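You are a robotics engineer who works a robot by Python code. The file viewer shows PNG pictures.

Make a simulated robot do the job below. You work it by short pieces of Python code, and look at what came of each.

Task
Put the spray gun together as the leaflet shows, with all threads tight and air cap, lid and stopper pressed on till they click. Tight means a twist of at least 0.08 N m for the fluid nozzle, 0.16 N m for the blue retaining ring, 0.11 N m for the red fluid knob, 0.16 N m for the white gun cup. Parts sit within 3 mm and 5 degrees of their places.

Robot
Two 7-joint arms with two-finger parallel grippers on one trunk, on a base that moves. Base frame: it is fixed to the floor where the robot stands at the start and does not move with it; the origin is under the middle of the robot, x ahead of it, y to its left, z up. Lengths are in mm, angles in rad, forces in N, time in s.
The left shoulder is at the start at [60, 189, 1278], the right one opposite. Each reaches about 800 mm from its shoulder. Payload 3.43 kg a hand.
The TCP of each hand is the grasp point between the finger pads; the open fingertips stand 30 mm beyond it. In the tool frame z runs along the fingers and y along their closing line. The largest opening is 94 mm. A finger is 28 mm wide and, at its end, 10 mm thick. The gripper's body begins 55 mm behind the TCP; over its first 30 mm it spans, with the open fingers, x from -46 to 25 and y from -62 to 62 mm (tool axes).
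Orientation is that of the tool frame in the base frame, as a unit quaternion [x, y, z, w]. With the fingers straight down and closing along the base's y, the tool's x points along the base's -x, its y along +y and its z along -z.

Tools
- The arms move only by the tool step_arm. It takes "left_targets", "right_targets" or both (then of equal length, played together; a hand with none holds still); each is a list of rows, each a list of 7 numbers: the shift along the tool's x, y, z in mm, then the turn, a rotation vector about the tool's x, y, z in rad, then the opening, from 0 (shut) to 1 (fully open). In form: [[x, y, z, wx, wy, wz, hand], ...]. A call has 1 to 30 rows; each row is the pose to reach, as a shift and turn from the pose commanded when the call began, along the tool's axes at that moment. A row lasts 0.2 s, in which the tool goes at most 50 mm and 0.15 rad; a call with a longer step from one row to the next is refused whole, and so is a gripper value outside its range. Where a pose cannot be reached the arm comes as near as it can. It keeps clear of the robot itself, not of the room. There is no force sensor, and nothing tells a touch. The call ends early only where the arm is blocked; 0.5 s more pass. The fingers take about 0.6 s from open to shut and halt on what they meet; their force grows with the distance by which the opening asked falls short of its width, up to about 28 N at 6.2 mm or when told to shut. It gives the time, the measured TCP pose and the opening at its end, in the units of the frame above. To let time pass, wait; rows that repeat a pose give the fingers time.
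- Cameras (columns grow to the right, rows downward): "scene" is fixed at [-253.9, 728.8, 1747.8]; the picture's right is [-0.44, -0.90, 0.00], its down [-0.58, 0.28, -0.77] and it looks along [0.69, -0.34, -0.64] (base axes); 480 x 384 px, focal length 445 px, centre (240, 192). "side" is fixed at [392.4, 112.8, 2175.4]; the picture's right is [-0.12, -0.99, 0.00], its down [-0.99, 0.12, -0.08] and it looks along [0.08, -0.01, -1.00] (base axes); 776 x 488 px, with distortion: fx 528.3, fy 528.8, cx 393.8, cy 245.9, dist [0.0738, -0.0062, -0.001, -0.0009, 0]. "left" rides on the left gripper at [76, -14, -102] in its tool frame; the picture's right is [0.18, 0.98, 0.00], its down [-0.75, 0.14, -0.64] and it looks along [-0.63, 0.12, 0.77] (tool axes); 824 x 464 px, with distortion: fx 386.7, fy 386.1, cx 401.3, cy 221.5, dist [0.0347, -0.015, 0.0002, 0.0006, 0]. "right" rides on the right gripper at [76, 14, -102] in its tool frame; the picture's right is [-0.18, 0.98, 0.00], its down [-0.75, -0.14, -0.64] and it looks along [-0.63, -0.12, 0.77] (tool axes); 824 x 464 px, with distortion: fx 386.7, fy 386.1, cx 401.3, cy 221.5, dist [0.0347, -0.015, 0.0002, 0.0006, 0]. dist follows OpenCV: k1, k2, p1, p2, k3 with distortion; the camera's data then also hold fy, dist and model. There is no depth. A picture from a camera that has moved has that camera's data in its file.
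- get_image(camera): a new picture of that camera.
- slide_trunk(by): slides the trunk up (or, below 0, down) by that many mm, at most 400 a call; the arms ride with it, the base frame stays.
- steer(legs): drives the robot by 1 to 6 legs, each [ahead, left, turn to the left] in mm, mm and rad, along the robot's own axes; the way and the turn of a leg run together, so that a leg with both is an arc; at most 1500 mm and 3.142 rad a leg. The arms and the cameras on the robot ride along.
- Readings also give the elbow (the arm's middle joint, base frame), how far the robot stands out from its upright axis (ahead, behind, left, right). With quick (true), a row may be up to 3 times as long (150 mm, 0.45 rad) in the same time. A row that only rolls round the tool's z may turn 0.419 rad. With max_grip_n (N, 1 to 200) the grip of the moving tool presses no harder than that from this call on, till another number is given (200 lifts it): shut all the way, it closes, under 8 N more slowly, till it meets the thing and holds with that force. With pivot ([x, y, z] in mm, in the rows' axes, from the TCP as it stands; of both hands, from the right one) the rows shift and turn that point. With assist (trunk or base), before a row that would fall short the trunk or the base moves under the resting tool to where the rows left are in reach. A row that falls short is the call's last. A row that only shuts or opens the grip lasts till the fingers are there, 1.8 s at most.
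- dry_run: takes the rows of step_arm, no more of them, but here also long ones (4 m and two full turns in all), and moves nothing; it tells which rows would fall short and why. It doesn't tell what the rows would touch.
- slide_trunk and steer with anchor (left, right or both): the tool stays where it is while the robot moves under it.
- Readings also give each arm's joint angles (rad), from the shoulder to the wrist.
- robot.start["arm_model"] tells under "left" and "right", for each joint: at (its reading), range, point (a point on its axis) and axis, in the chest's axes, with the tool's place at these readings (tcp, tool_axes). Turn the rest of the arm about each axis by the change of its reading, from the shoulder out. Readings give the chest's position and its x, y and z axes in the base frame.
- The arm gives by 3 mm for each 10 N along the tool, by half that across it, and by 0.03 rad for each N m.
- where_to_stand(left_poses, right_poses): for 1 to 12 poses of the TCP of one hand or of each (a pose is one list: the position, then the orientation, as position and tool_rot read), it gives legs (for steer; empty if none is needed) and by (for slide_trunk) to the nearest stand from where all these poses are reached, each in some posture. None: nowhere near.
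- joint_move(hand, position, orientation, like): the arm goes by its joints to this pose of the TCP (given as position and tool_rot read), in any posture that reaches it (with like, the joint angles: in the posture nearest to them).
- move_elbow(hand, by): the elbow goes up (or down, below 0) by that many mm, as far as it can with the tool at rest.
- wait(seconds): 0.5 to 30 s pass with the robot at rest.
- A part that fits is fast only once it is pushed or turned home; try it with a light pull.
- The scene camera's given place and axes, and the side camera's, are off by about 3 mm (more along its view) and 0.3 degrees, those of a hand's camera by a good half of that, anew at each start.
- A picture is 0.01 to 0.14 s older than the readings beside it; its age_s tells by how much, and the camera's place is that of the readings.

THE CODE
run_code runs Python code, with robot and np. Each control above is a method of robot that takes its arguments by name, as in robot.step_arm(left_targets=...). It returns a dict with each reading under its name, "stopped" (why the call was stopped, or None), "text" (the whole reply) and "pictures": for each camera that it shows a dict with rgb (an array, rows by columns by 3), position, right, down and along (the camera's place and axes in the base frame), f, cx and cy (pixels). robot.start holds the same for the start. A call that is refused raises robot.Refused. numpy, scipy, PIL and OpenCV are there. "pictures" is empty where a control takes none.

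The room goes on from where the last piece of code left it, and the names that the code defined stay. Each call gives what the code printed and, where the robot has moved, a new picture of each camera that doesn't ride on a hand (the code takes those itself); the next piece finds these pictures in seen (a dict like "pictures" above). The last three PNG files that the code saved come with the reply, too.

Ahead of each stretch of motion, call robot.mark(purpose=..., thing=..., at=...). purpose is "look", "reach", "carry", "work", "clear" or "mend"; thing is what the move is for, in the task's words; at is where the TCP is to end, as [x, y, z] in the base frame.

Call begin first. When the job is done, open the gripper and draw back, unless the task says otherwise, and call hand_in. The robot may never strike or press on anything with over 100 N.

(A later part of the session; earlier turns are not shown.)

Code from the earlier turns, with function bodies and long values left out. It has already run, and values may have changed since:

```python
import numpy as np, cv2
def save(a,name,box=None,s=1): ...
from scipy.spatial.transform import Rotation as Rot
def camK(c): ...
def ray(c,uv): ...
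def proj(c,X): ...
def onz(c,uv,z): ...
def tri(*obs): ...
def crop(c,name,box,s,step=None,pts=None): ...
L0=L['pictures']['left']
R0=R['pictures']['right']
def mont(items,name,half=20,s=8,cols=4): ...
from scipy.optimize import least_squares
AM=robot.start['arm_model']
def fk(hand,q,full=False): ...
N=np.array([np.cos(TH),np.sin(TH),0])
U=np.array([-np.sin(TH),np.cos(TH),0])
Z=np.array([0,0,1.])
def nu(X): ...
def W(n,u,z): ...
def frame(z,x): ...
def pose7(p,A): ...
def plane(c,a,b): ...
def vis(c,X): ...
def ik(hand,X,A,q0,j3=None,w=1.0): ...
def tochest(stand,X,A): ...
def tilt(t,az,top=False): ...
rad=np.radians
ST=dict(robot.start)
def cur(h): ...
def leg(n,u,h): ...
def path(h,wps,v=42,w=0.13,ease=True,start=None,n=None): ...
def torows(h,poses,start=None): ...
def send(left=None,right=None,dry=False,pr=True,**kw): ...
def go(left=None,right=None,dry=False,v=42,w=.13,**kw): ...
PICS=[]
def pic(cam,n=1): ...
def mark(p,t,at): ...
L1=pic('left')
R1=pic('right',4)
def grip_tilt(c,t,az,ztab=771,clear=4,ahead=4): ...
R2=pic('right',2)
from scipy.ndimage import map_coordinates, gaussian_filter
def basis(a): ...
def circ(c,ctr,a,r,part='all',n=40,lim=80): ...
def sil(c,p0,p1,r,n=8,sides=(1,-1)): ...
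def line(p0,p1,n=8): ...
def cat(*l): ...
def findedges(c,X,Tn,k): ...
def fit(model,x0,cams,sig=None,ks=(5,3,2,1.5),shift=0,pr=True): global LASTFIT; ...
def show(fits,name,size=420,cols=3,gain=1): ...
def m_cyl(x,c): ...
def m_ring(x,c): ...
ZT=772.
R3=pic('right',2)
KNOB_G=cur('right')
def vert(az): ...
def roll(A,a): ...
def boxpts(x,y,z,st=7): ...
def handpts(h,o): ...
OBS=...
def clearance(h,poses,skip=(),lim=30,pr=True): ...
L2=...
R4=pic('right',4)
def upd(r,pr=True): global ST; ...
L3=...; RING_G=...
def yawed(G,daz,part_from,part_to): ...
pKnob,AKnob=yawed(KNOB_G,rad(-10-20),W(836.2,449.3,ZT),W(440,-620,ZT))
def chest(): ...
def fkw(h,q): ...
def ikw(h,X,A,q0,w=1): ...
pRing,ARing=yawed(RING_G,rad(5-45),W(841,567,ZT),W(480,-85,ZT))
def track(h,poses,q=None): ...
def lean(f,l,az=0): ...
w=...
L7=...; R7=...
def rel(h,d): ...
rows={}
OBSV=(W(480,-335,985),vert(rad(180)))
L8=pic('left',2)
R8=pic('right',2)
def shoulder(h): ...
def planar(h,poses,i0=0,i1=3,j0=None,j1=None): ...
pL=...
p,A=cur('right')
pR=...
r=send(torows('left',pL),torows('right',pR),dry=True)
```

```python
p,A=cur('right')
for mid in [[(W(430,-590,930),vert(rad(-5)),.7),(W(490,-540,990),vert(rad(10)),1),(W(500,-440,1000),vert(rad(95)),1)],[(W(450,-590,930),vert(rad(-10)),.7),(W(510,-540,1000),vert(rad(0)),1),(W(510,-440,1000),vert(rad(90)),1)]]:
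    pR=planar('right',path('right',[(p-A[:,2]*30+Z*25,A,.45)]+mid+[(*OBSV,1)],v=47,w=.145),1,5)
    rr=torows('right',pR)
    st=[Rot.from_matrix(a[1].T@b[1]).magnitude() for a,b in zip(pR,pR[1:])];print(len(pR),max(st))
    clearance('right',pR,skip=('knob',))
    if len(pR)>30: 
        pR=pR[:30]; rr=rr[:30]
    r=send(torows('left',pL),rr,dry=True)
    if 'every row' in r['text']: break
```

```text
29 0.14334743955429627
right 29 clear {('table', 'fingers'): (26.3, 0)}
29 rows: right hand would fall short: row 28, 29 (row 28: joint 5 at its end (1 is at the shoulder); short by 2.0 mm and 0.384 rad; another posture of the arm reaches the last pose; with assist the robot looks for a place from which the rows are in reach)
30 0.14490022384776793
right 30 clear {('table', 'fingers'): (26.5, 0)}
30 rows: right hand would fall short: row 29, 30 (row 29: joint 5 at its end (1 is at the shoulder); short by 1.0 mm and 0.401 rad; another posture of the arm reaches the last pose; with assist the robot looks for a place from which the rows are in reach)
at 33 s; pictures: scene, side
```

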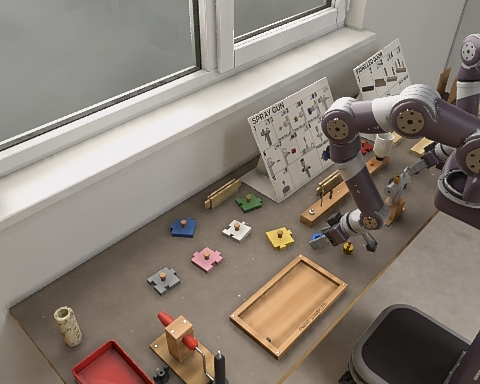

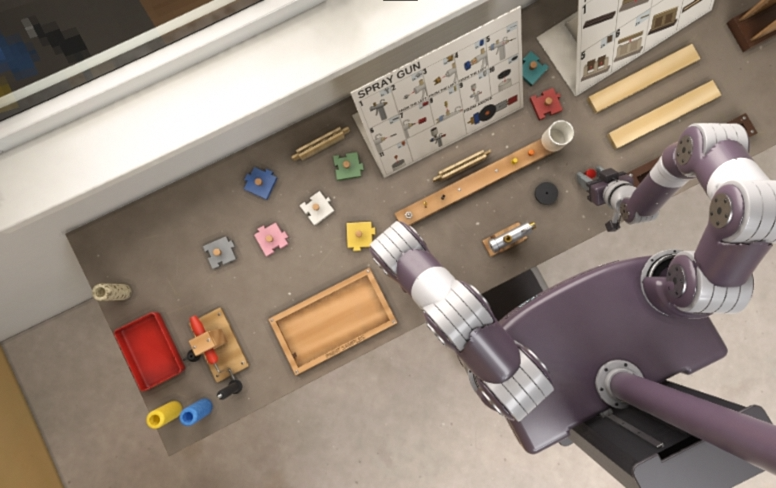

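```python
def torows(h,poses,start=None):
    p0,A0=start or cur(h);out=[];prev=np.zeros(3)
    for p,A,o in poses:
        rv=Rot.from_matrix(A0.T@A).as_rotvec();m=np.linalg.norm(rv)
        if m>1e-6:
            cs=[rv*(1+2*np.pi*k/m) for k in(0,-1,1)];rv=min(cs,key=lambda a:np.linalg.norm(a-prev))
        prev=rv;out.append([float(x) for x in np.r_[A0.T@(p-p0),rv,np.clip(o,0,1)]])
    return out
p,A=cur('right')
pR=planar('right',path('right',[(p-A[:,2]*30+Z*25,A,.45),(W(425,-580,940),vert(rad(10)),.7),(W(470,-470,1005),vert(rad(95)),1),(*OBSV,1)],v=46,w=.14),1,5)
clearance('right',pR,skip=('knob',))
r=send(torows('left',pL),torows('right',pR),dry=True)
if 'every row' in r['text']:
    mark('reach','fluid nozzle',W(564,-151,834))
    send(torows('left',pL),torows('right',pR))
    L9=pic('left',3); R9=pic('right',3); save(L9['rgb'],'l.png',s=1.5);save(R9['rgb'],'r.png',s=1.5)
```

```text
right 29 clear {('table', 'fingers'): (25.3, 0)}
29 rows: every row is in reach
t 39.7 stopped None
  left [ 562.79 -152.4   896.5 ] w 34.1 q [-0.04  1.05  0.03  1.82 -0.02  0.23  1.1 ]
  right [ 480.71 -332.33  984.5 ] w 92.8 q [-0.54  0.42  0.65  1.67 -0.01  0.41 -2.6 ]
  ! left joints allow a turn about the tool's z of: [4.014, -1.92]
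  ! right joints allow a turn about the tool's z of: [5.585, -0.349]
at 40 s; pictures: scene, side, l.png, r.png
```

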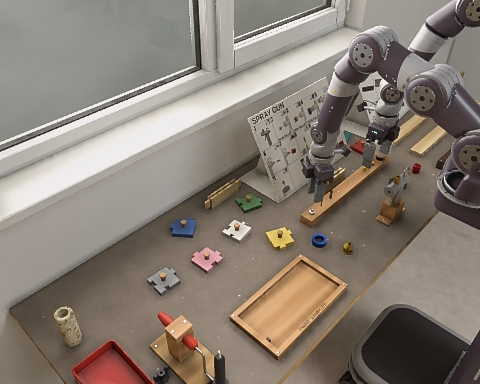

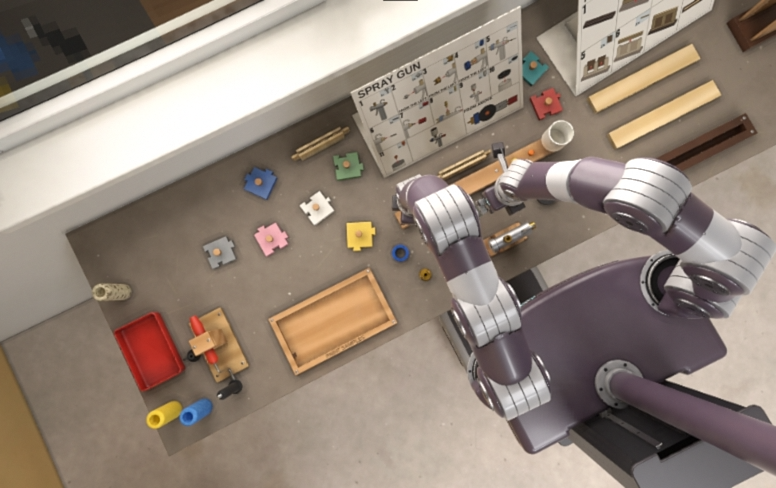

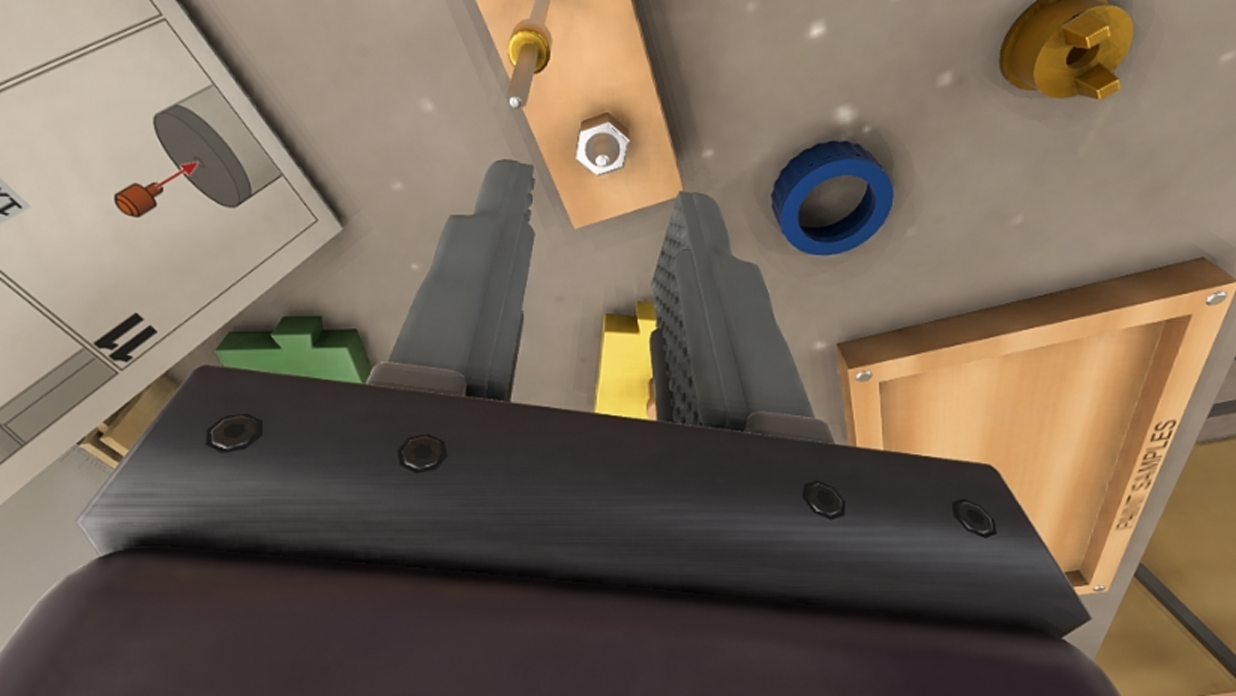

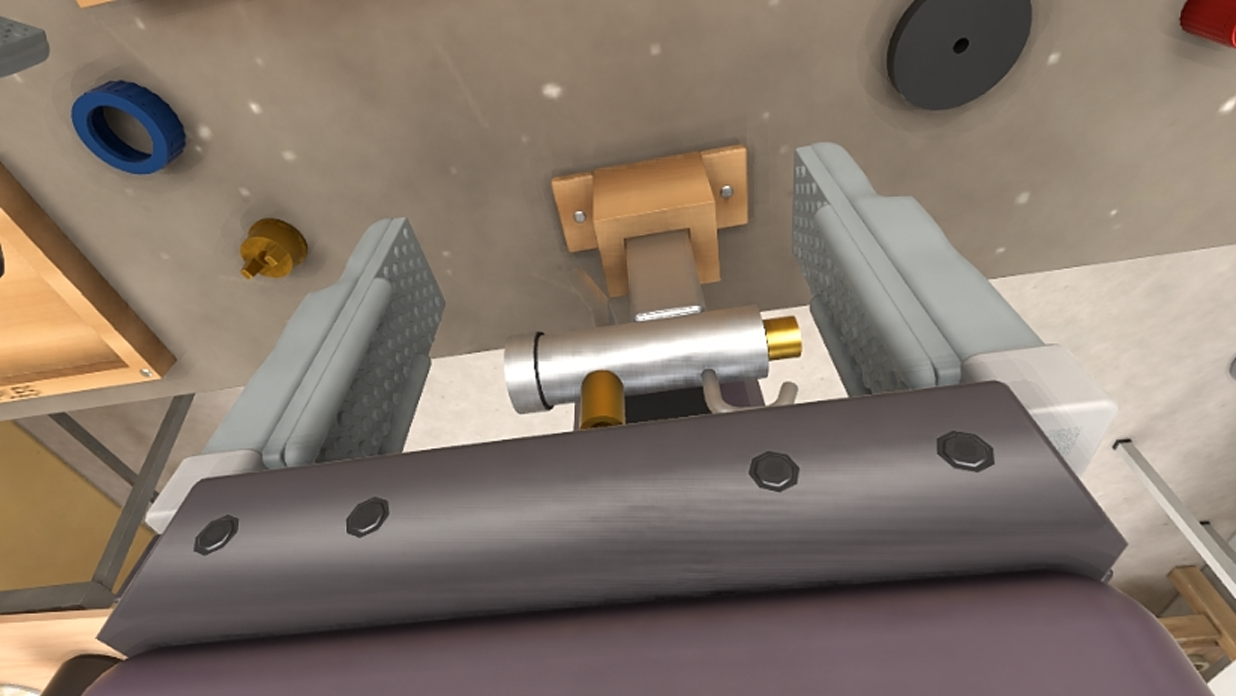

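```python
L0.update(cam='left',st=robot.start,id=-1);R0.update(cam='right',st=robot.start,id=-2)
def toolof(c):
    h=c['cam'];return np.array(c['st'][h+'_position'],float),Rot.from_quat(c['st'][h+'_tool_rot']).as_matrix()
for h in('left','right'):
    for c in [L0,R0]+PICS:
        if c['cam']!=h: continue
        p,A=toolof(c);K,d,Rm,cp=camK(c)
        cc=np.array(c['st']['chest position']);Rc=np.array(c['st']['chest axes']).T;X,Af=fk(h,c['st'][h+'_joint angles'])
        print(h,c['id'],A.T@(cp-p),Rot.from_matrix(A.T@Rm.T).as_rotvec()*1000,' fk-read',nu(cc+Rc@X-p))
crop(L9,'a.png',(320,0,480,170),7)
crop(R9,'b.png',(320,90,560,300),5.5)
crop(L9,'c.png',(640,0,780,90),8)
```

```text
left -1 [  74.9   -13.99 -103.23] [-578.71 -480.48 1325.7 ]  fk-read [1.47 1.41 0.47]
left 0 [  75.37  -13.57 -103.96] [-579.36 -481.44 1326.29]  fk-read [-0.1   0.15 -0.75]
left 5 [  76.09  -14.11 -103.  ] [-580.3  -482.53 1326.43]  fk-read [-2.02  1.62 -0.08]
left 7 [  76.72  -13.75 -102.92] [-584.03 -480.92 1324.31]  fk-read [-1.79 -0.55 -0.07]
left 9 [  72.93  -14.91 -103.24] [-583.61 -478.8  1324.41]  fk-read [-1.01  0.42  1.51]
left 10 [  73.77  -13.87 -103.14] [-579.42 -484.72 1324.85]  fk-read [-0.81  1.79  1.78]
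left 12 [  74.86  -12.38 -102.61] [-579.89 -483.32 1323.93]  fk-read [0.52 1.07 0.51]
left 14 [  74.86  -12.38 -102.61] [-579.89 -483.32 1323.93]  fk-read [0.52 1.07 0.51]
left 15 [  74.74  -13.22 -102.8 ] [-578.77 -485.18 1325.06]  fk-read [-0.07  0.83 -1.37]
left 17 [  75.57  -12.43 -103.16] [-582.1  -481.9  1324.72]  fk-read [-0.55 -0.28  0.19]
left 19 [  74.85  -14.74 -101.93] [-580.56 -482.01 1326.11]  fk-read [-0.51  0.55 -0.3 ]
right -2 [  74.6    13.29 -103.73] [-509.38 -608.66 1677.34]  fk-read [1.03 1.81 1.14]
right 1 [  76.99   13.17 -103.39] [-507.51 -608.66 1675.84]  fk-read [-0.91 -0.46  0.17]
right 2 [  76.99   13.17 -103.39] [-507.51 -608.66 1675.84]  fk-read [-0.91 -0.46  0.17]
right 3 [  76.45   14.58 -102.41] [-504.95 -609.13 1675.24]  fk-read [0.02 0.81 1.15]
right 4 [  74.98   12.93 -104.49] [-503.29 -610.19 1675.8 ]  fk-read [0.41 0.36 3.06]
right 6 [  75.53   14.27 -101.98] [-505.36 -610.28 1678.28]  fk-read [-1.05  1.39  0.58]
right 8 [  75.8    14.34 -101.88] [-506.65 -611.57 1677.57]  fk-read [0.69 0.86 1.44]
right 11 [  74.63   14.9  -101.05] [-502.67 -609.95 1678.47]  fk-read [-0.97  2.49  1.72]
right 13 [  76.31   13.76 -103.23] [-503.12 -607.63 1677.85]  fk-read [-0.77  0.82  1.36]
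right 16 [  76.42   13.18 -101.65] [-504.24 -606.97 1675.87]  fk-read [-0.35 -0.8  -1.04]
right 18 [  76.03   14.11 -101.37] [-506.87 -609.44 1676.35]  fk-read [ 0.23  0.53 -0.43]
right 20 [  76.62   16.74 -102.45] [-504.43 -608.8  1675.88]  fk-read [-1.15 -1.61 -0.15]
at 40 s; pictures: a.png, b.png, c.png
```

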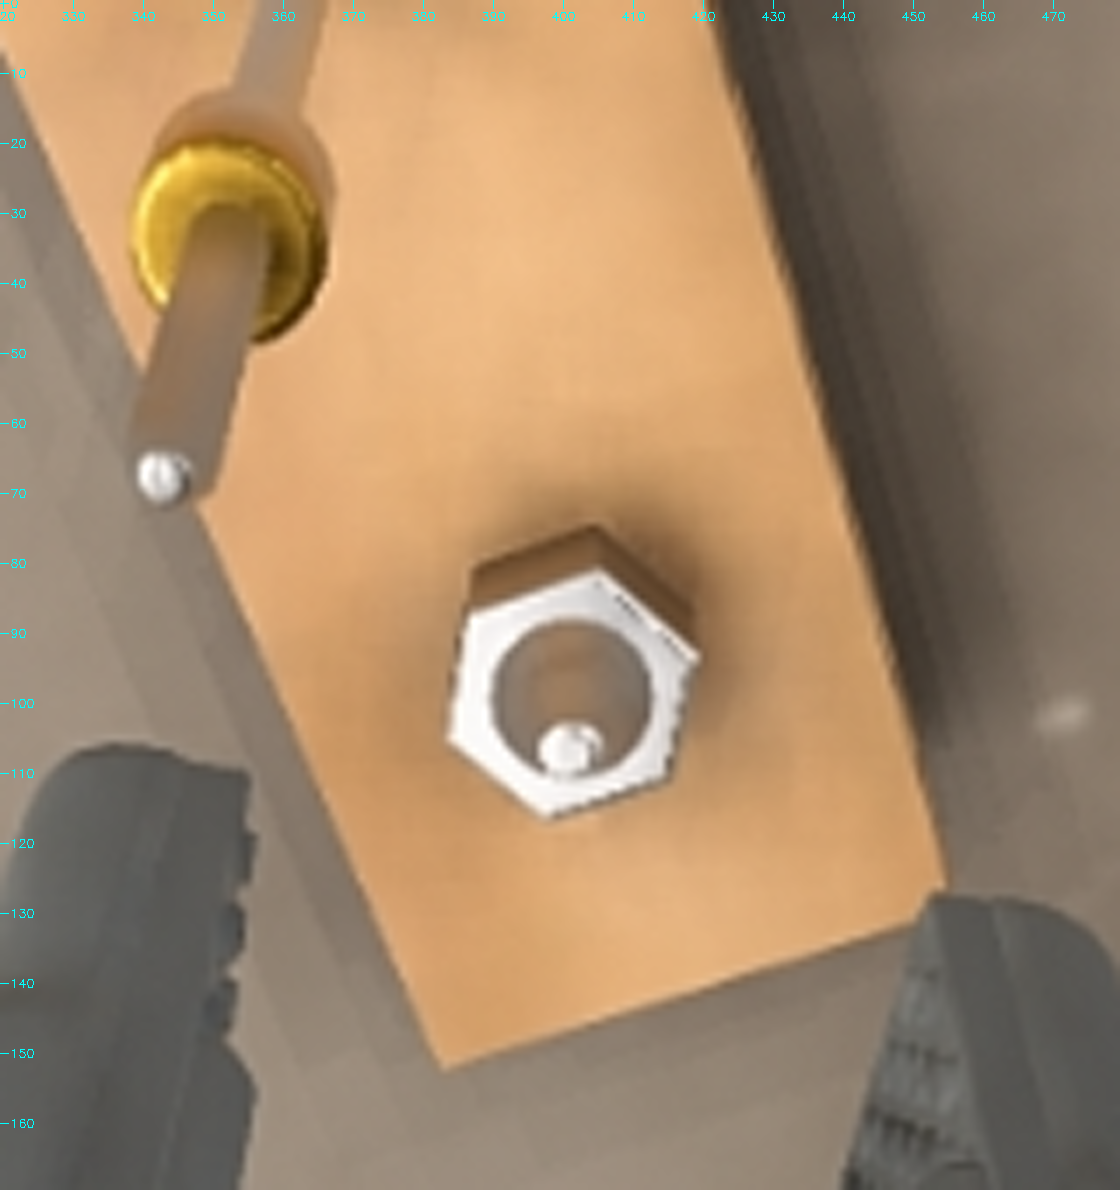

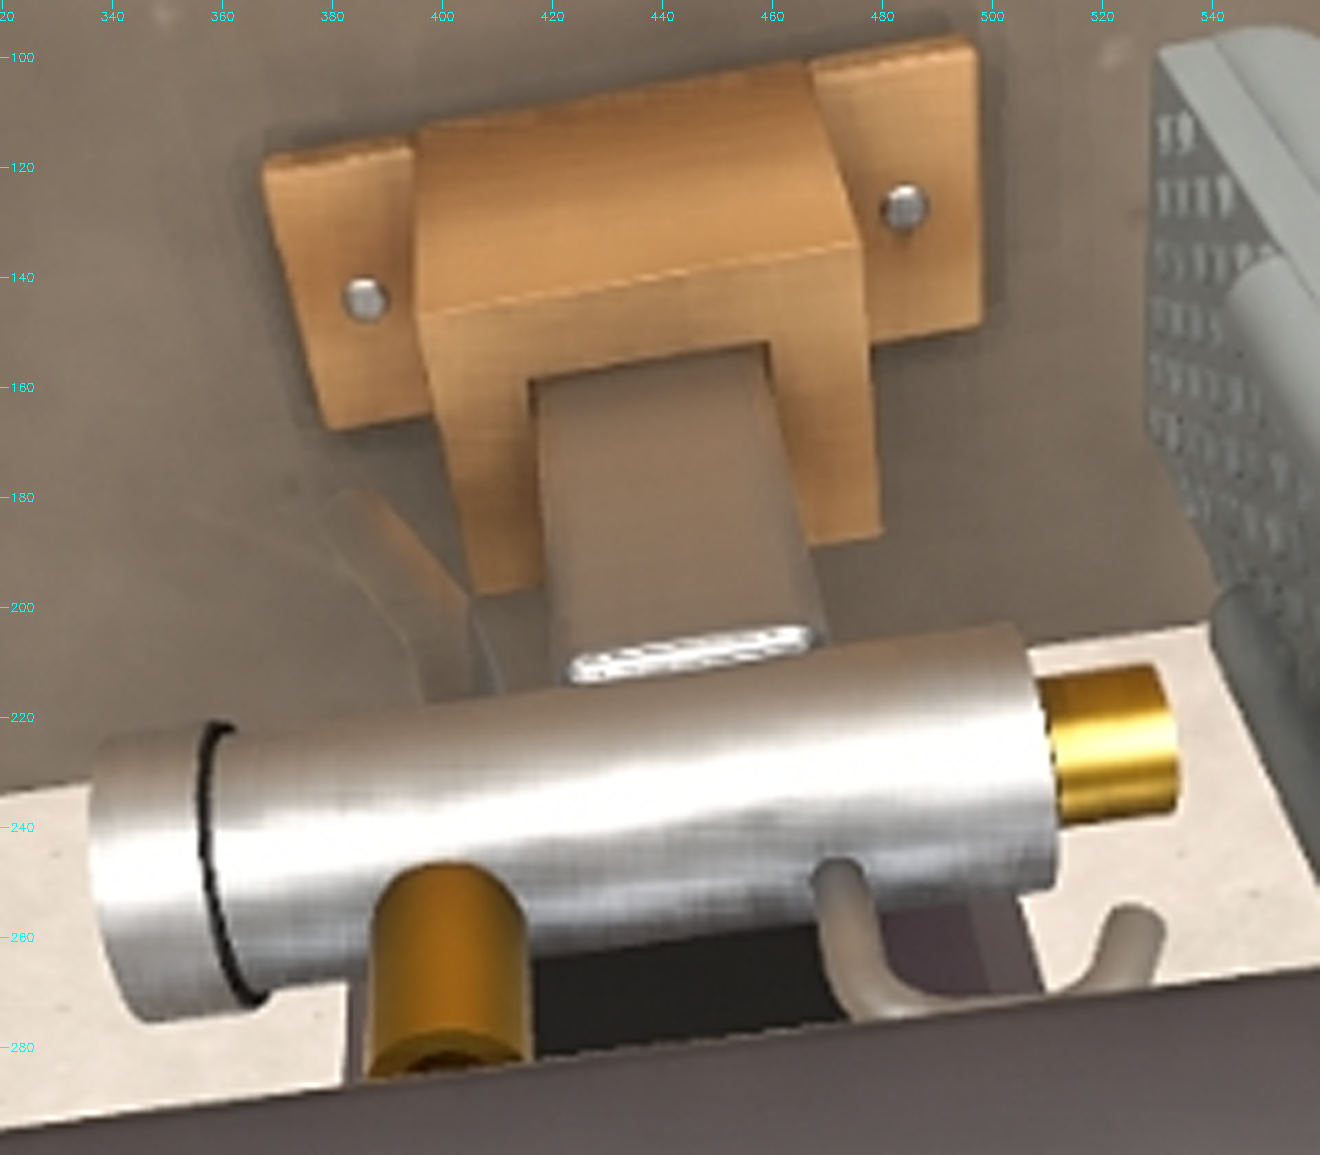

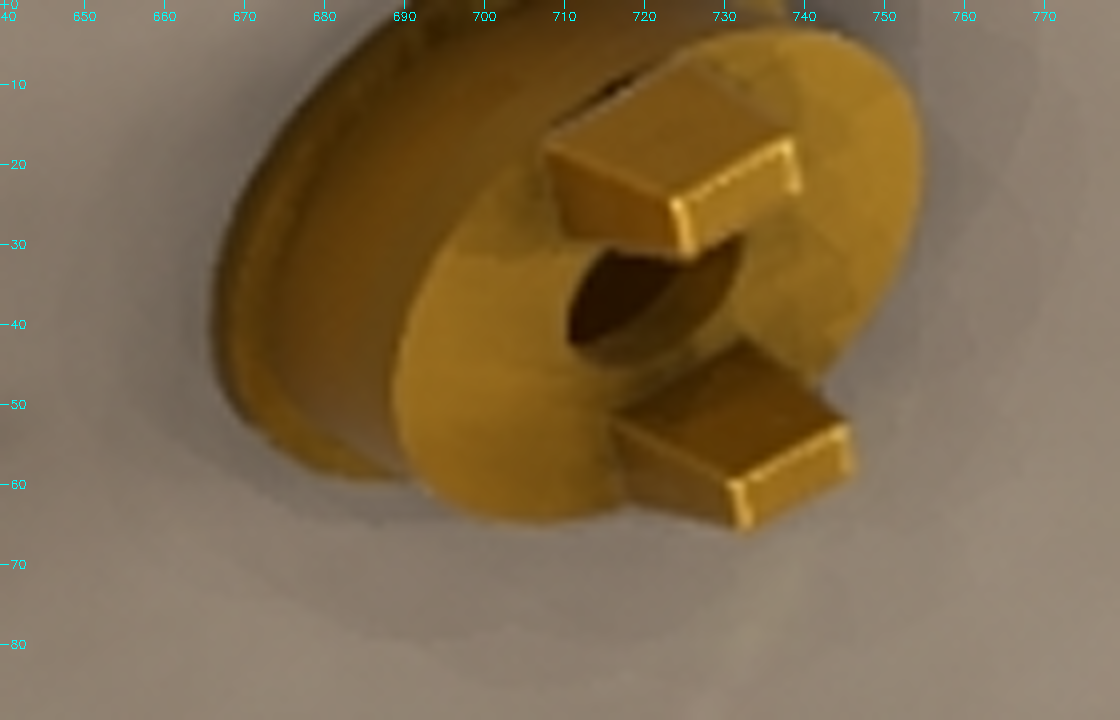

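```python
from scipy import ndimage as ndi
def spots(c):
    a=c['rgb'].astype(float);g=a.mean(2)
    d=gaussian_filter(g,1.2)-ndi.median_filter(g,21)
    mx=(ndi.maximum_filter(d,11)==d)&(d>7);out=[]
    for v,u in zip(*np.nonzero(mx)):
        if u<13 or v<13 or u>g.shape[1]-14 or v>g.shape[0]-14: continue
        w=a[v-12:v+13,u-12:u+13];yy,xx=np.mgrid[-12:13,-12:13];ring_=np.hypot(xx,yy)>10
        b=w[ring_];m=b.mean(0)
        if b.std(0).max()>5 or not(1.03<m[0]/m[1]<1.2 and 1.03<m[1]/m[2]<1.25): continue
        gg=gaussian_filter(w.mean(2),.7);Am=np.c_[np.ones(ring_.sum()),xx[ring_],yy[ring_]];co=np.linalg.lstsq(Am,gg[ring_],rcond=None)[0]
        e=gg-(co[0]+co[1]*xx+co[2]*yy);e=np.clip(e-.4*e[12,12],0,None);lab,_=ndi.label(e>0);e=e*(lab==lab[12,12])
        if e.sum()<=0: continue
        out.append((u+(e*xx).sum()/e.sum(),v+(e*yy).sum()/e.sum()))
    return out
CAL=[L0,L1,L2,L3,L7,L8,L9,R0,R1,R2,R3,R4,R7,R8,R9]
def gather(CAL):
    obs=[]
    for i,c in enumerate(CAL):
        if 'spots' not in c: c['spots']=spots(c)
        for uv in c['spots']:
            p,v=ray(c,uv)
            if v[2]>-.3: continue
            X=onz(c,uv,ZT);q=nu(X)
            if 290<q[0]<925: obs.append((i,uv,X))
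    cl=[]
    for o in obs:
        for k in cl:
            if np.linalg.norm(np.mean([a[2] for a in k],0)-o[2])<7 and o[0] not in [a[0] for a in k]: k.append(o);break
        else: cl.append([o])
    return [k for k in cl if len(k)>1]
cl=gather(CAL)
for k in cl: print(nu(np.mean([a[2] for a in k],0))[:2],[(CAL[a[0]]['cam'][0]+str(CAL[a[0]]['id']),nu(a[2]-np.mean([b[2] for b in k],0))[:2].round(1).tolist()) for a in k])
```

```text
[ 376.73 -214.37] [('l-1', [-1.6, 0.2]), ('r-2', [1.6, -0.2])]
[408.51 -43.57] [('l-1', [-3.6, 1.6]), ('l19', [1.7, -2.5]), ('r20', [1.9, 0.8])]
[447.67 -52.62] [('l-1', [0.1, 2.1]), ('l15', [1.7, -1.7]), ('l17', [-1.9, -0.4])]
[ 454.7  -151.77] [('l-1', [-3.2, 0.5]), ('r-2', [0.6, 0.5]), ('r20', [2.6, -1.1])]
[ 440.14 -283.62] [('l-1', [-3.0, 1.0]), ('r20', [3.0, -1.0])]
[ 482.55 -148.94] [('l-1', [-3.8, 1.2]), ('l19', [1.6, -2.4]), ('r-2', [0.1, 1.3]), ('r20', [2.1, -0.2])]
[ 471.72 -359.55] [('l-1', [-3.0, 1.4]), ('r20', [3.0, -1.4])]
[ 480.46 -417.8 ] [('l-1', [-1.1, 1.9]), ('r2', [1.1, -1.9])]
[638.6 487.4] [('l-1', [-0.7, 0.9]), ('l0', [0.7, -0.9])]
[585.69 124.92] [('l-1', [-0.9, 0.4]), ('r2', [1.6, -0.2]), ('r8', [-0.7, -0.2])]
[582.88 101.44] [('l-1', [-0.9, 0.4]), ('r2', [1.6, -0.3]), ('r8', [-0.8, -0.1])]
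[625.11 333.29] [('l-1', [-1.0, 0.8]), ('r2', [1.6, 0.5]), ('r8', [-0.6, -1.3])]
[ 627.07 -109.52] [('l-1', [-0.8, 0.4]), ('r2', [2.0, -1.2]), ('r8', [-1.3, 0.8])]
[598.28 155.63] [('l0', [0.3, -0.3]), ('r2', [1.0, 0.3]), ('r8', [-1.3, -0.0])]
[779.94 618.53] [('l5', [-0.2, -0.7]), ('l9', [0.2, 0.7])]
[836.65 616.14] [('l5', [2.8, -0.2]), ('r3', [-2.6, 0.0]), ('r4', [-0.2, 0.2])]
[ 497.43 -163.29] [('l15', [2.5, -1.8]), ('l17', [-2.5, 1.8])]
[ 625.55 -172.99] [('l19', [1.0, -0.9]), ('r2', [-1.0, 0.9])]
[ 653.03 -147.12] [('l19', [2.4, -2.0]), ('r2', [0.6, -0.2]), ('r8', [-3.0, 2.1])]
[ 431.53 -239.35] [('r-2', [-1.1, 0.6]), ('r20', [1.1, -0.6])]
[ 316.84 -558.28] [('r-2', [-1.5, 0.4]), ('r20', [1.5, -0.4])]
[ 352.39 -562.11] [('r-2', [-1.4, 0.4]), ('r20', [1.4, -0.4])]
[ 332.28 -616.83] [('r-2', [-1.6, 0.4]), ('r20', [1.6, -0.4])]
[633.19 394.89] [('r2', [1.0, 1.1]), ('r8', [-1.0, -1.1])]
[ 428.8  -555.34] [('r16', [-2.1, 0.8]), ('r18', [-2.2, -0.1]), ('r20', [4.3, -0.7])]
[ 479.79 -546.8 ] [('r16', [0.1, 0.4]), ('r18', [-0.1, -0.4])]
[ 440.55 -722.35] [('r16', [0.0, 0.1]), ('r18', [-0.0, -0.1])]
at 40 s; pictures: none, as the robot has not moved
```

```python
NOM={}
for h in('left','right'):
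    cs=[c for c in [L0,R0]+PICS if c['cam']==h];ts=[];rs=[]
    for c in cs:
        p,A=toolof(c);K,d,Rm,cp=camK(c);ts.append(A.T@(cp-p));rs.append(A.T@Rm.T)
    NOM[h]=(np.mean(ts,0),Rot.from_matrix(rs).mean().as_matrix());print(h,NOM[h][0],NOM[h][1].T.round(4).tolist())
def toolcam(c,M=None):
    t,Rm=(M or NOM)[c['cam']];d=dict(c);d.update(position=t,right=Rm[:,0],down=Rm[:,1],along=Rm[:,2]);return d
for nm,c,w in(('a.png',L0,94),('b.png',R0,94)):
    tc=toolcam(c);Q=[[x,y*w/2,30] for y in(-1,1) for x in(14,-14)];uv=proj(tc,Q);print(uv)
    sc=[(156,288),(281,302),(549,333),(650,345)] if c is L0 else [(144,356),(244,344),(516,314),(643,300)]
    mont([(c,q,[q]) for q in uv]+[(c,q) for q in sc],nm)
```

```text
left [  74.97  -13.58 -102.96] [[0.1842, 0.9829, 0.0002], [-0.7531, 0.1413, -0.6425], [-0.6316, 0.1181, 0.7663]]
right [  75.94   14.04 -102.59] [[-0.1845, 0.9828, -0.0], [-0.7536, -0.1415, -0.6419], [-0.6309, -0.1184, 0.7668]]
[[275.75  95.58]
 [277.43 163.31]
 [528.7  140.08]
 [502.67 198.38]]
[[273.87 143.44]
 [299.78 201.21]
 [526.01  99.13]
 [524.46 166.33]]
at 40 s; pictures: a.png, b.png
```

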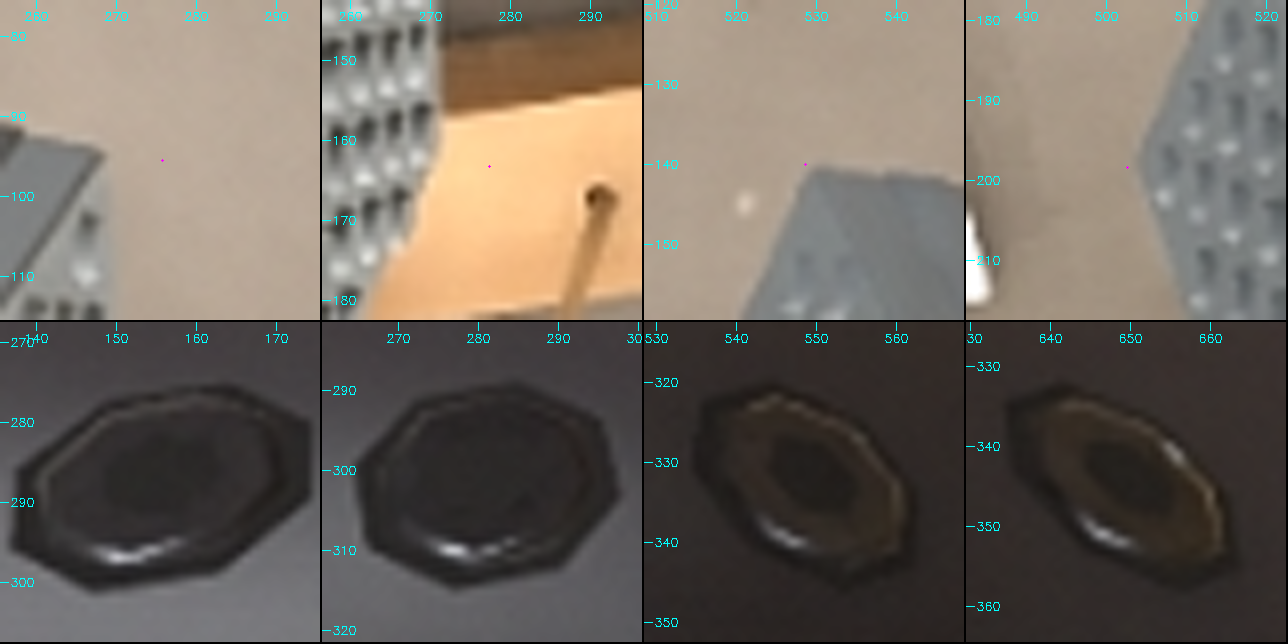

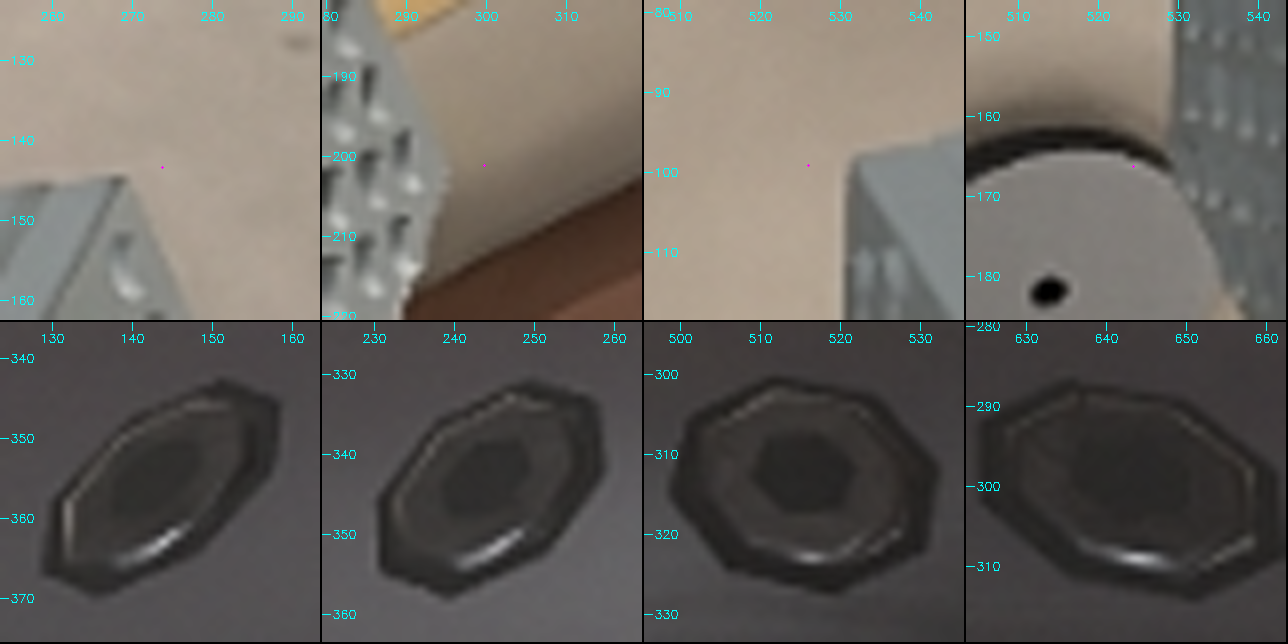

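```python
GRIPF={'left':([(268.6,94.5),(271.2,161.5),(529.8,140.3),(504.2,197)],[(156,286.5),(281,300.7),(549.6,331.7),(649.8,342.8)]),
       'right':([(269.2,144.4),(295.3,201.5),(531.3,98),(529.3,165.8)],[(143,355),(243.7,343),(515.5,312.3),(643,298.2)])}
def toolest(c):
    h=c['cam'];p,A=toolof(c);K,d,Rm,cp=camK(c);t,Rn=NOM[h]
    A2=Rm.T@Rn.T;p2=cp-A2@t
    Am=Rot.from_matrix([A,A2,A2]).mean().as_matrix()
    return .35*p+.65*p2,Am
MAN={
'inlet':[(L0,(85.1,117)),(R0,(727,148.6))],
'lid':[(L0,(65.8,126.2)),(R0,(513.7,181.8)),(R9,(640.7,30.3)),(R8,(783.5,71.3))],
'sscrew':[(L0,(172.3,60.8)),(R0,(652.7,74.3)),(R9,(386,144))],
'sscrew2':[(R0,(579,110.4)),(R9,(484,127))],
'nhole':[(L0,(291.3,167.3)),(R0,(768,150.7)),(R1,(280.2,78.8))],
'ntop':[(L0,(280.3,202.8)),(R1,(260.4,111.9)),(L9,(342.7,67.6))],
'stop':[(L0,(101.8,198.2)),(R0,(538.8,243.8)),(R1,(26.8,111.3))],
'rs':[(R0,(683.5,183)),(R1,(198.3,88.5))],
'noz':[(L0,(321.8,166)),(R1,(320.8,76.4)),(L9,(401.3,98.9))],
'rackc':[(L9,(382.8,152.2)),(L0,(346,172)),(R1,(352,89.3))],
'plate':[(R9,(367.5,120.5)),(L0,(190.2,76.7))],
'blk':[(R9,(396,147.2)),(L0,(154,96))],
'blk2':[(R9,(406.5,198)),(L0,(131.5,57)),(R0,(658,79.8))],
'blk3':[(R9,(480,186.5)),(L0,(86.3,65)),(R0,(602,106.5))],
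}
def BA(CAL,cl,MAN,sp=.7,sr=.0012):
    idx={id(c):i for i,c in enumerate(CAL)};TP=[toolest(c) for c in CAL];nc=len(CAL)
    X0=[np.mean([a[2] for a in k],0)[:2] for k in cl];M0=[tri(*v)[0] for v in MAN.values()]
    ob=[[] for c in CAL]
    for j,k in enumerate(cl):
        for i,uv,_ in k: ob[i].append((j,uv,.5))
    for j,v in enumerate(MAN.values()):
        for c,uv in v: ob[idx[id(c)]].append((len(cl)+j,uv,.6))
    x0=np.r_[np.zeros(12),[1.7,14,30,25,-62,22,40,ZT],np.zeros(6*nc),np.ravel(X0),np.ravel(M0)]
    def mount(x):
        return {h:(NOM[h][0]+x[6*i:6*i+3],NOM[h][1]@Rot.from_rotvec(x[6*i+3:6*i+6]/1000).as_matrix()) for i,h in enumerate(('left','right'))}
    def f(x,rep=False):
        M=mount(x);g,hx,tz,sx,sz,y1,y2,zt=x[12:20];d=x[20:20+6*nc].reshape(-1,6);o=20+6*nc
        Xs=np.vstack([np.c_[x[o:o+2*len(cl)].reshape(-1,2),np.full(len(cl),zt)],x[o+2*len(cl):].reshape(-1,3)]);r=[]
        for i,c in enumerate(CAL):
            if not ob[i]: continue
            p,A=TP[i];A=A@Rot.from_rotvec(d[i,3:]/1000).as_matrix();p=p+d[i,:3];t,Rm=M[c['cam']];Rw=A@Rm
            cc=dict(c,position=p+A@t,right=Rw[:,0],down=Rw[:,1],along=Rw[:,2])
            e=proj(cc,Xs[[a[0] for a in ob[i]]])-[a[1] for a in ob[i]]
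            if rep: print(c['cam'],c['id'],len(e),'rms',np.sqrt((e**2).mean()).round(2),'max',np.abs(e).max().round(1),d[i].round(1))
            e=(e/np.array([a[2] for a in ob[i]])[:,None]).ravel();r.append(np.sign(e)*np.sqrt(8*np.log1p(e*e/8)))
        for h,c in(('left',L0),('right',R0)):
            tc=toolcam(c,M);Q=[[a*hx,y*(47+g),tz] for y in(-1,1) for a in(1,-1)]+[[sx,y,sz] for y in(-y2,-y1,y1,y2)]
            e=proj(tc,Q)-np.array(GRIPF[h][0]+GRIPF[h][1]);r.append(e.ravel()/.5)
            if rep: print(h,'grip',e.ravel().round(1))
        r+=[x[:12]/np.tile([1.7,1.7,1.7,3,3,3],2),(d/np.array([sp]*3+[sr*1000]*3)).ravel(),[(tz-30)/.4,(hx-14)/.6,(g-1.5)/1.5,(sx-25)/2]]
        if rep:
            for k,X in zip(MAN,Xs[len(cl):]): print(k,nu(X))
        return np.concatenate(r)
    R_=least_squares(f,x0,max_nfev=30);x=R_.x;f(x,True);sd=np.sqrt(np.diag(np.linalg.inv(R_.jac.T@R_.jac)))
    print('mount',x[:12],'\nsd',sd[:12],'\ngeo',x[12:20],sd[12:20]);return mount(x),x
cl=[k for k in cl if abs(nu(k[0][2])[0]-779.9)>3]
MOUNT,xb=BA(CAL,cl,MAN)
print(MOUNT['left'][0],MOUNT['right'][0])
```

```text
left -1 25 rms 0.22 max 0.8 [ 0.5 -0.1  0.1  0.7 -0.5 -0.1]
left 0 2 rms 0.09 max 0.2 [-0.   0.3  0.  -0.4 -0.2 -0.2]
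left 5 1 rms 0.18 max 0.2 [-0.6 -0.3 -0.6 -0.1  0.3 -0.1]
left 15 2 rms 0.1 max 0.1 [-0.9  0.6 -0.6 -0.2  0.1  0.2]
left 17 2 rms 0.11 max 0.2 [ 0.9 -0.7  0.6  0.2 -0.1 -0.2]
left 19 7 rms 0.1 max 0.2 [-0.4 -0.   0.1  0.1 -0.3  0.4]
right -2 16 rms 0.21 max 0.7 [-0.1 -0.  -0.4  0.3  0.3 -0.2]
right 2 15 rms 0.29 max 1.4 [-0.1  0.1 -0.1  0.2  0.3  0.1]
right 3 1 rms 0.18 max 0.2 [ 0.7  0.1  0.6  0.1 -0.4  0.4]
right 4 1 rms 0.07 max 0.1 [-0.1  0.2  0.4 -0.2 -0.1  0.1]
right 8 7 rms 0.06 max 0.1 [-0.   0.1  0.5  0.1 -0.2 -0.6]
right 16 3 rms 0.06 max 0.1 [ 0.3 -0.5 -0.3  0.1 -0.  -0.1]
right 18 4 rms 0.05 max 0.1 [-0.2  0.3  0.1  0.   0.   0.1]
right 20 17 rms 0.19 max 0.8 [-0.1 -0.1 -0.3 -0.4 -0.1  0. ]
left grip [ 0.  -0.1  0.1 -0.1 -0.  -0.3 -0.1  0.4 -0.1  0.3  0.2 -0.3  0.1 -0.4 -0.2  0.5]
right grip [-0.1  0.1  0.1  0.2  0.1  0.3 -0.1 -0.5 -0.1 -0.1 -0.  -0.1  0.1 -0.3 -0.   0.3]
inlet [ 392.43 -317.99  943.57]
lid [ 450.64 -501.42  784.94]
sscrew [ 392.39 -304.35  777.5 ]
sscrew2 [ 392.87 -390.84  777.23]
nhole [ 563.02 -198.64  799.61]
ntop [ 563.42 -195.    891.32]
stop [ 562.09 -507.89  811.23]
rs [ 562.85 -298.49  799.92]
noz [ 563.08 -148.64  808.21]
rackc [ 585.37 -117.95  798.46]
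plate [ 416.29 -293.69  775.24]
blk [ 416.83 -318.76  830.09]
blk2 [ 369.06 -318.22  829.23]
blk3 [ 369.09 -377.36  829.01]
mount [-0.55  1.25  1.22 -2.66 -1.49  0.82 -1.22 -0.36  2.47 -1.58  0.98  0.8 ] 
sd [0.32 0.15 0.47 1.26 0.97 0.79 0.32 0.16 0.46 1.17 0.87 0.72] 
geo [  0.97  13.66  29.86  24.65 -64.37  21.7   39.48 769.78] [0.17 0.09 0.38 0.39 0.48 0.19 0.33 0.48]
[  74.42  -12.33 -101.74] [  74.73   13.68 -100.12]
at 40 s; pictures: none, as the robot has not moved
```

```python
ZT=769.9
def setcam(c,p,A):
    t,Rm=MOUNT[c['cam']];Rw=A@Rm;c.update(position=p+A@t,right=Rw[:,0],down=Rw[:,1],along=Rw[:,2],tp=p,tA=A)
dd=xb[20:20+6*len(CAL)].reshape(-1,6)
for c in [L0,R0]+PICS:
    if 'tp' in c: continue
    c['raw']={k:c[k] for k in('position','right','down','along')};p,A=toolest(c)
    for i,k in enumerate(CAL):
        if k is c: p=p+dd[i,:3];A=A@Rot.from_rotvec(dd[i,3:]/1000).as_matrix()
    setcam(c,p,A)
EST={}
def pic(cam,n=2):
    cs=[robot.get_image(camera=cam)['pictures'][cam] for i in range(n)]
    c=dict(cs[-1]); c['rgb']=np.mean([a['rgb'].astype(float) for a in cs],0).round().astype(np.uint8); c['cam']=cam;c['st']=ST;c['id']=len(PICS);PICS.append(c)
    if cam in('left','right'):
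        c['raw']={k:c[k] for k in('position','right','down','along')};setcam(c,*toolest(c))
    return c
def axis_of(yaw,pitch): 
    a=U+N*yaw+Z*pitch;return a/np.linalg.norm(a)
def m_gun(x,c):
    n,uf,z,yaw,pit,rf,lg,rb,L,rk,lk,ui,ri,hi,rh=x
    a=axis_of(yaw,pit);f=W(n,uf,z);up=np.cross(N,a);l=[]
    front=(np.array(c['position'])-f)@a>0
    if c is not R0 or True:
        l.append(circ(c,f,a,rf,'all' if front else 'near'))
    l.append(sil(c,f,f-a*lg,rf,3))
    if c is L0: l+=[circ(c,f,a,rh,n=16),circ(c,f-a*ui+up*hi,up,ri),sil(c,f-a*ui+up*20,f-a*ui+up*hi,ri,4),sil(c,f-a*50,f-a*L,rb,6)]
    if c is R0: l+=[circ(c,f-a*ui+up*hi,up,ri),sil(c,f-a*ui+up*20,f-a*ui+up*hi,ri,4),sil(c,f-a*14,f-a*26,rb,4),sil(c,f-a*45,f-a*70,rb,6)]
    if c is R9: l+=[sil(c,f-a*45,f-a*L,rb,10),circ(c,f-a*L,a,rb,'near'),sil(c,f-a*(L+2),f-a*(L+lk),rk,5),circ(c,f-a*(L+lk),a,rk,'near'),sil(c,f-a*ui+up*18,f-a*ui+up*hi,ri,6),circ(c,f-a*ui+up*hi,up,ri,'near',lim=60)]
    return cat(*l)
print(nu(tri((L0,(138.2,96.8)),(R9,(340,248)))[0]),nu(tri((L0,(34,114)),(R9,(531,223.5)))[0]))
xg=fit(m_gun,[392.5,-284.5,906,0,0,16,12,15,103,8,13,33.5,8,37.5,4],[L0,R0,R9],sig=[5,5,5,.02,.02,2,.5,2,5,2,3,3,2,3,2],ks=(6,4,3,2,1.5),shift=.3)
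show(LASTFIT,'a.png',640,2)
def hexv(ctr,a,e1,af,ph):
    e2=np.cross(a,e1);return [ctr+af/np.sqrt(3)*(np.cos(ph+k*np.pi/3)*e1+np.sin(ph+k*np.pi/3)*e2) for k in range(6)]
def m_noz(x,c):
    n,u,z,af,ph,th,rc,lc=x;t=W(n,u,z);V=hexv(t,Z,N,af,ph);l=[line(V[k],V[(k+1)%6],5) for k in range(6)]
    for k in range(6):
        m=(V[k]+V[(k+1)%6])/2;d=np.array(c['position'])-m;d[2]=0
        if (m-t)@d/np.linalg.norm(d)>4: l.append(line(V[k]-Z*th,V[(k+1)%6]-Z*th,5))
    l.append(circ(c,t,Z,rc,(-140,140),n=40));return cat(*l)
xn=fit(m_noz,[563.08,-148.64,808,17,0,8,6,10],[L9,R1,L0],sig=[2,2,2,2,.3,3,2,1],ks=(3,2,1.5),shift=.3);show(LASTFIT,'b.png',420)
print('tip',nu(tri((L9,(401.1,106.5)),(R1,(319.6,79.3)))[0]))
```

```text
[ 393.24 -279.62  906.91] [ 391.89 -398.88  908.27]
fit [ 392.71 -280.89  906.56    0.     -0.     16.9    12.     14.91  106.99    8.35   15.34   37.16    8.39   36.95    4.67] rms 0.38 n ['114/122', '85/94', '95/128'] [[-0.2, -0.2, -0.0], [0.1, 0.0, 0.0], [0.2, 0.2, -0.0]]
Traceback (most recent call last):
  File "code36", line 43, in <module>
    xn=fit(m_noz,[563.08,-148.64,808,17,0,8,6,10],[L9,R1,L0],sig=[2,2,2,2,.3,3,2,1],ks=(3,2,1.5),shift=.3);show(LASTFIT,'b.png',420)
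  File "code12", line 46, in fit
    R_=least_squares(f,x,x_scale=np.r_[np.minimum(sig,1),np.ones(len(x)-m)]);x=R_.x
  File "code12", line 43, in f
    r=[((proj(c,M(x,i)[0])-E[i][0])*E[i][1]).sum(1)[E[i][2]] for i,c in enumerate(cams)]
         ~~~~~~~~~~~~~~~~~^~~~~~~~
ValueError: operands could not be broadcast together with shapes (55,2) (65,2)
at 40 s; pictures: a.png
```

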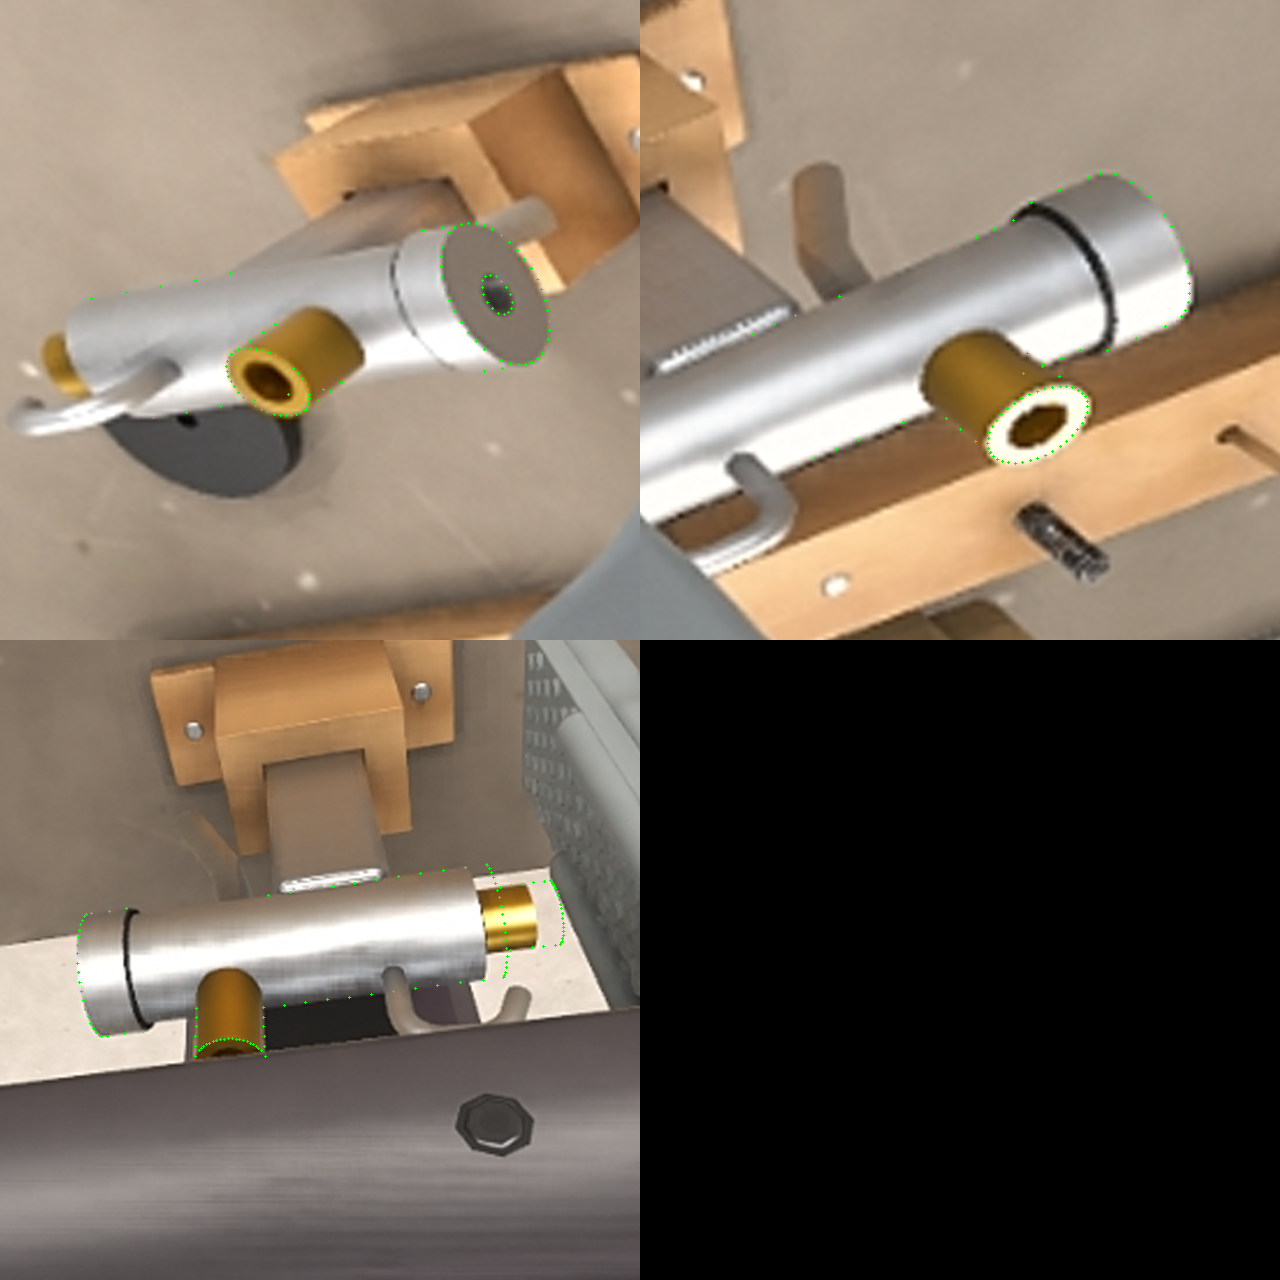

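```python
x0=xg.copy();x0[8]=101.5;x0[10]=14
xg=fit(m_gun,x0,[L0,R0,R9],sig=[5,5,5,.02,.02,2,.5,2,5,2,3,3,2,3,2],ks=(3,2,1.5),shift=.3);print(xg[3:5]*1000)
show(LASTFIT[2:],'a.png',700,2)
def m_noz(x,c):
    n,u,z,af,ph,th,rc=x;t=W(n,u,z);V=hexv(t,Z,N,af,ph);l=[line(V[k],V[(k+1)%6],5) for k in range(6)]
    V0=hexv(t*0,Z,N,af,0);d=np.array(c['position'])-W(563,-148.6,808);d[2]=0
    for k in range(6):
        if (V0[k]+V0[(k+1)%6])@d/2/np.linalg.norm(d)>4: l.append(line(V[k]-Z*th,V[(k+1)%6]-Z*th,5))
    l.append(circ(c,t,Z,rc,(-140,140),n=40));return cat(*l)
xn=fit(m_noz,[563.08,-148.64,808,17,0,8,6],[L9,R1,L0],sig=[2,2,2,2,.3,3,2],ks=(3,2,1.5),shift=.3);show(LASTFIT,'b.png',420)
print('hex angle',np.degrees(xn[4]),'tip',nu(tri((L9,(401.1,106.5)),(R1,(319.6,79.3)))[0]))
crop(L7,'c.png',(0,130,280,270),4.5)
```

```text
fit [ 392.71 -280.88  906.57    0.     -0.     16.9    12.     14.88  101.96    8.38   13.97   37.16    8.39   36.96    4.67] rms 0.34 n ['113/122', '84/94', '125/128'] [[-0.2, -0.2, -0.0], [0.1, 0.0, 0.0], [0.2, 0.2, -0.0]]
[ 1.02 -1.39]
Traceback (most recent call last):
  File "code37", line 11, in <module>
    xn=fit(m_noz,[563.08,-148.64,808,17,0,8,6],[L9,R1,L0],sig=[2,2,2,2,.3,3,2],ks=(3,2,1.5),shift=.3);show(LASTFIT,'b.png',420)
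  File "code12", line 46, in fit
    R_=least_squares(f,x,x_scale=np.r_[np.minimum(sig,1),np.ones(len(x)-m)]);x=R_.x
  File "code12", line 43, in f
    r=[((proj(c,M(x,i)[0])-E[i][0])*E[i][1]).sum(1)[E[i][2]] for i,c in enumerate(cams)]
         ~~~~~~~~~~~~~~~~~^~~~~~~~
ValueError: operands could not be broadcast together with shapes (60,2) (65,2)
at 40 s; pictures: a.png
```

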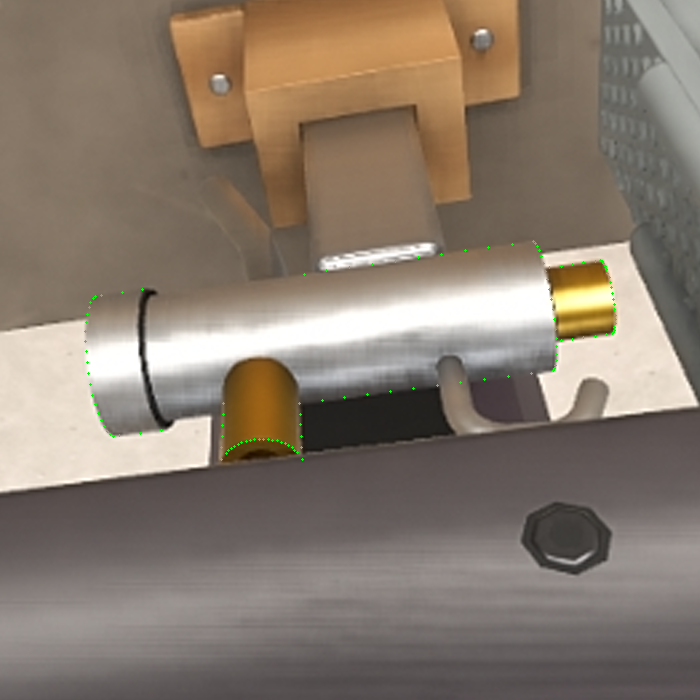

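```python
def m_noz(x,c):
    n,u,z,af,ph,th,rc=x;t=W(n,u,z);V=hexv(t,Z,N,af,ph);l=[line(V[k],V[(k+1)%6],5) for k in range(6)]
    V0=hexv(t*0,Z,N,17,0);d=np.array(c['position'])-W(563,-148.6,808);d[2]=0
    for k in range(6):
        if (V0[k]+V0[(k+1)%6])@d/2/np.linalg.norm(d)>4: l.append(line(V[k]-Z*th,V[(k+1)%6]-Z*th,5))
    l.append(circ(c,t,Z,rc,(-140,140),n=40));return cat(*l)
xn=fit(m_noz,[563.08,-148.64,808,17,0,8,6],[L9,R1,L0],sig=[2,2,2,2,.3,3,2],ks=(3,2,1.5),shift=.3);show(LASTFIT,'b.png',420)
print('hex angle',np.degrees(xn[4]),'tip',nu(tri((L9,(401.1,106.5)),(R1,(319.6,79.3)))[0]))
crop(L7,'c.png',(0,130,280,270),4.5)
```

```text
fit [ 563.35 -148.52  808.22   16.31   -0.01    9.17    5.73] rms 0.41 n ['59/60', '57/60', '53/65'] [[-0.1, -0.1, -0.0], [0.1, 0.1, 0.0], [0.0, -0.0, 0.0]]
hex angle -0.36633742807496006 tip [ 563.27 -148.43  816.66]
at 40 s; pictures: b.png, c.png
```

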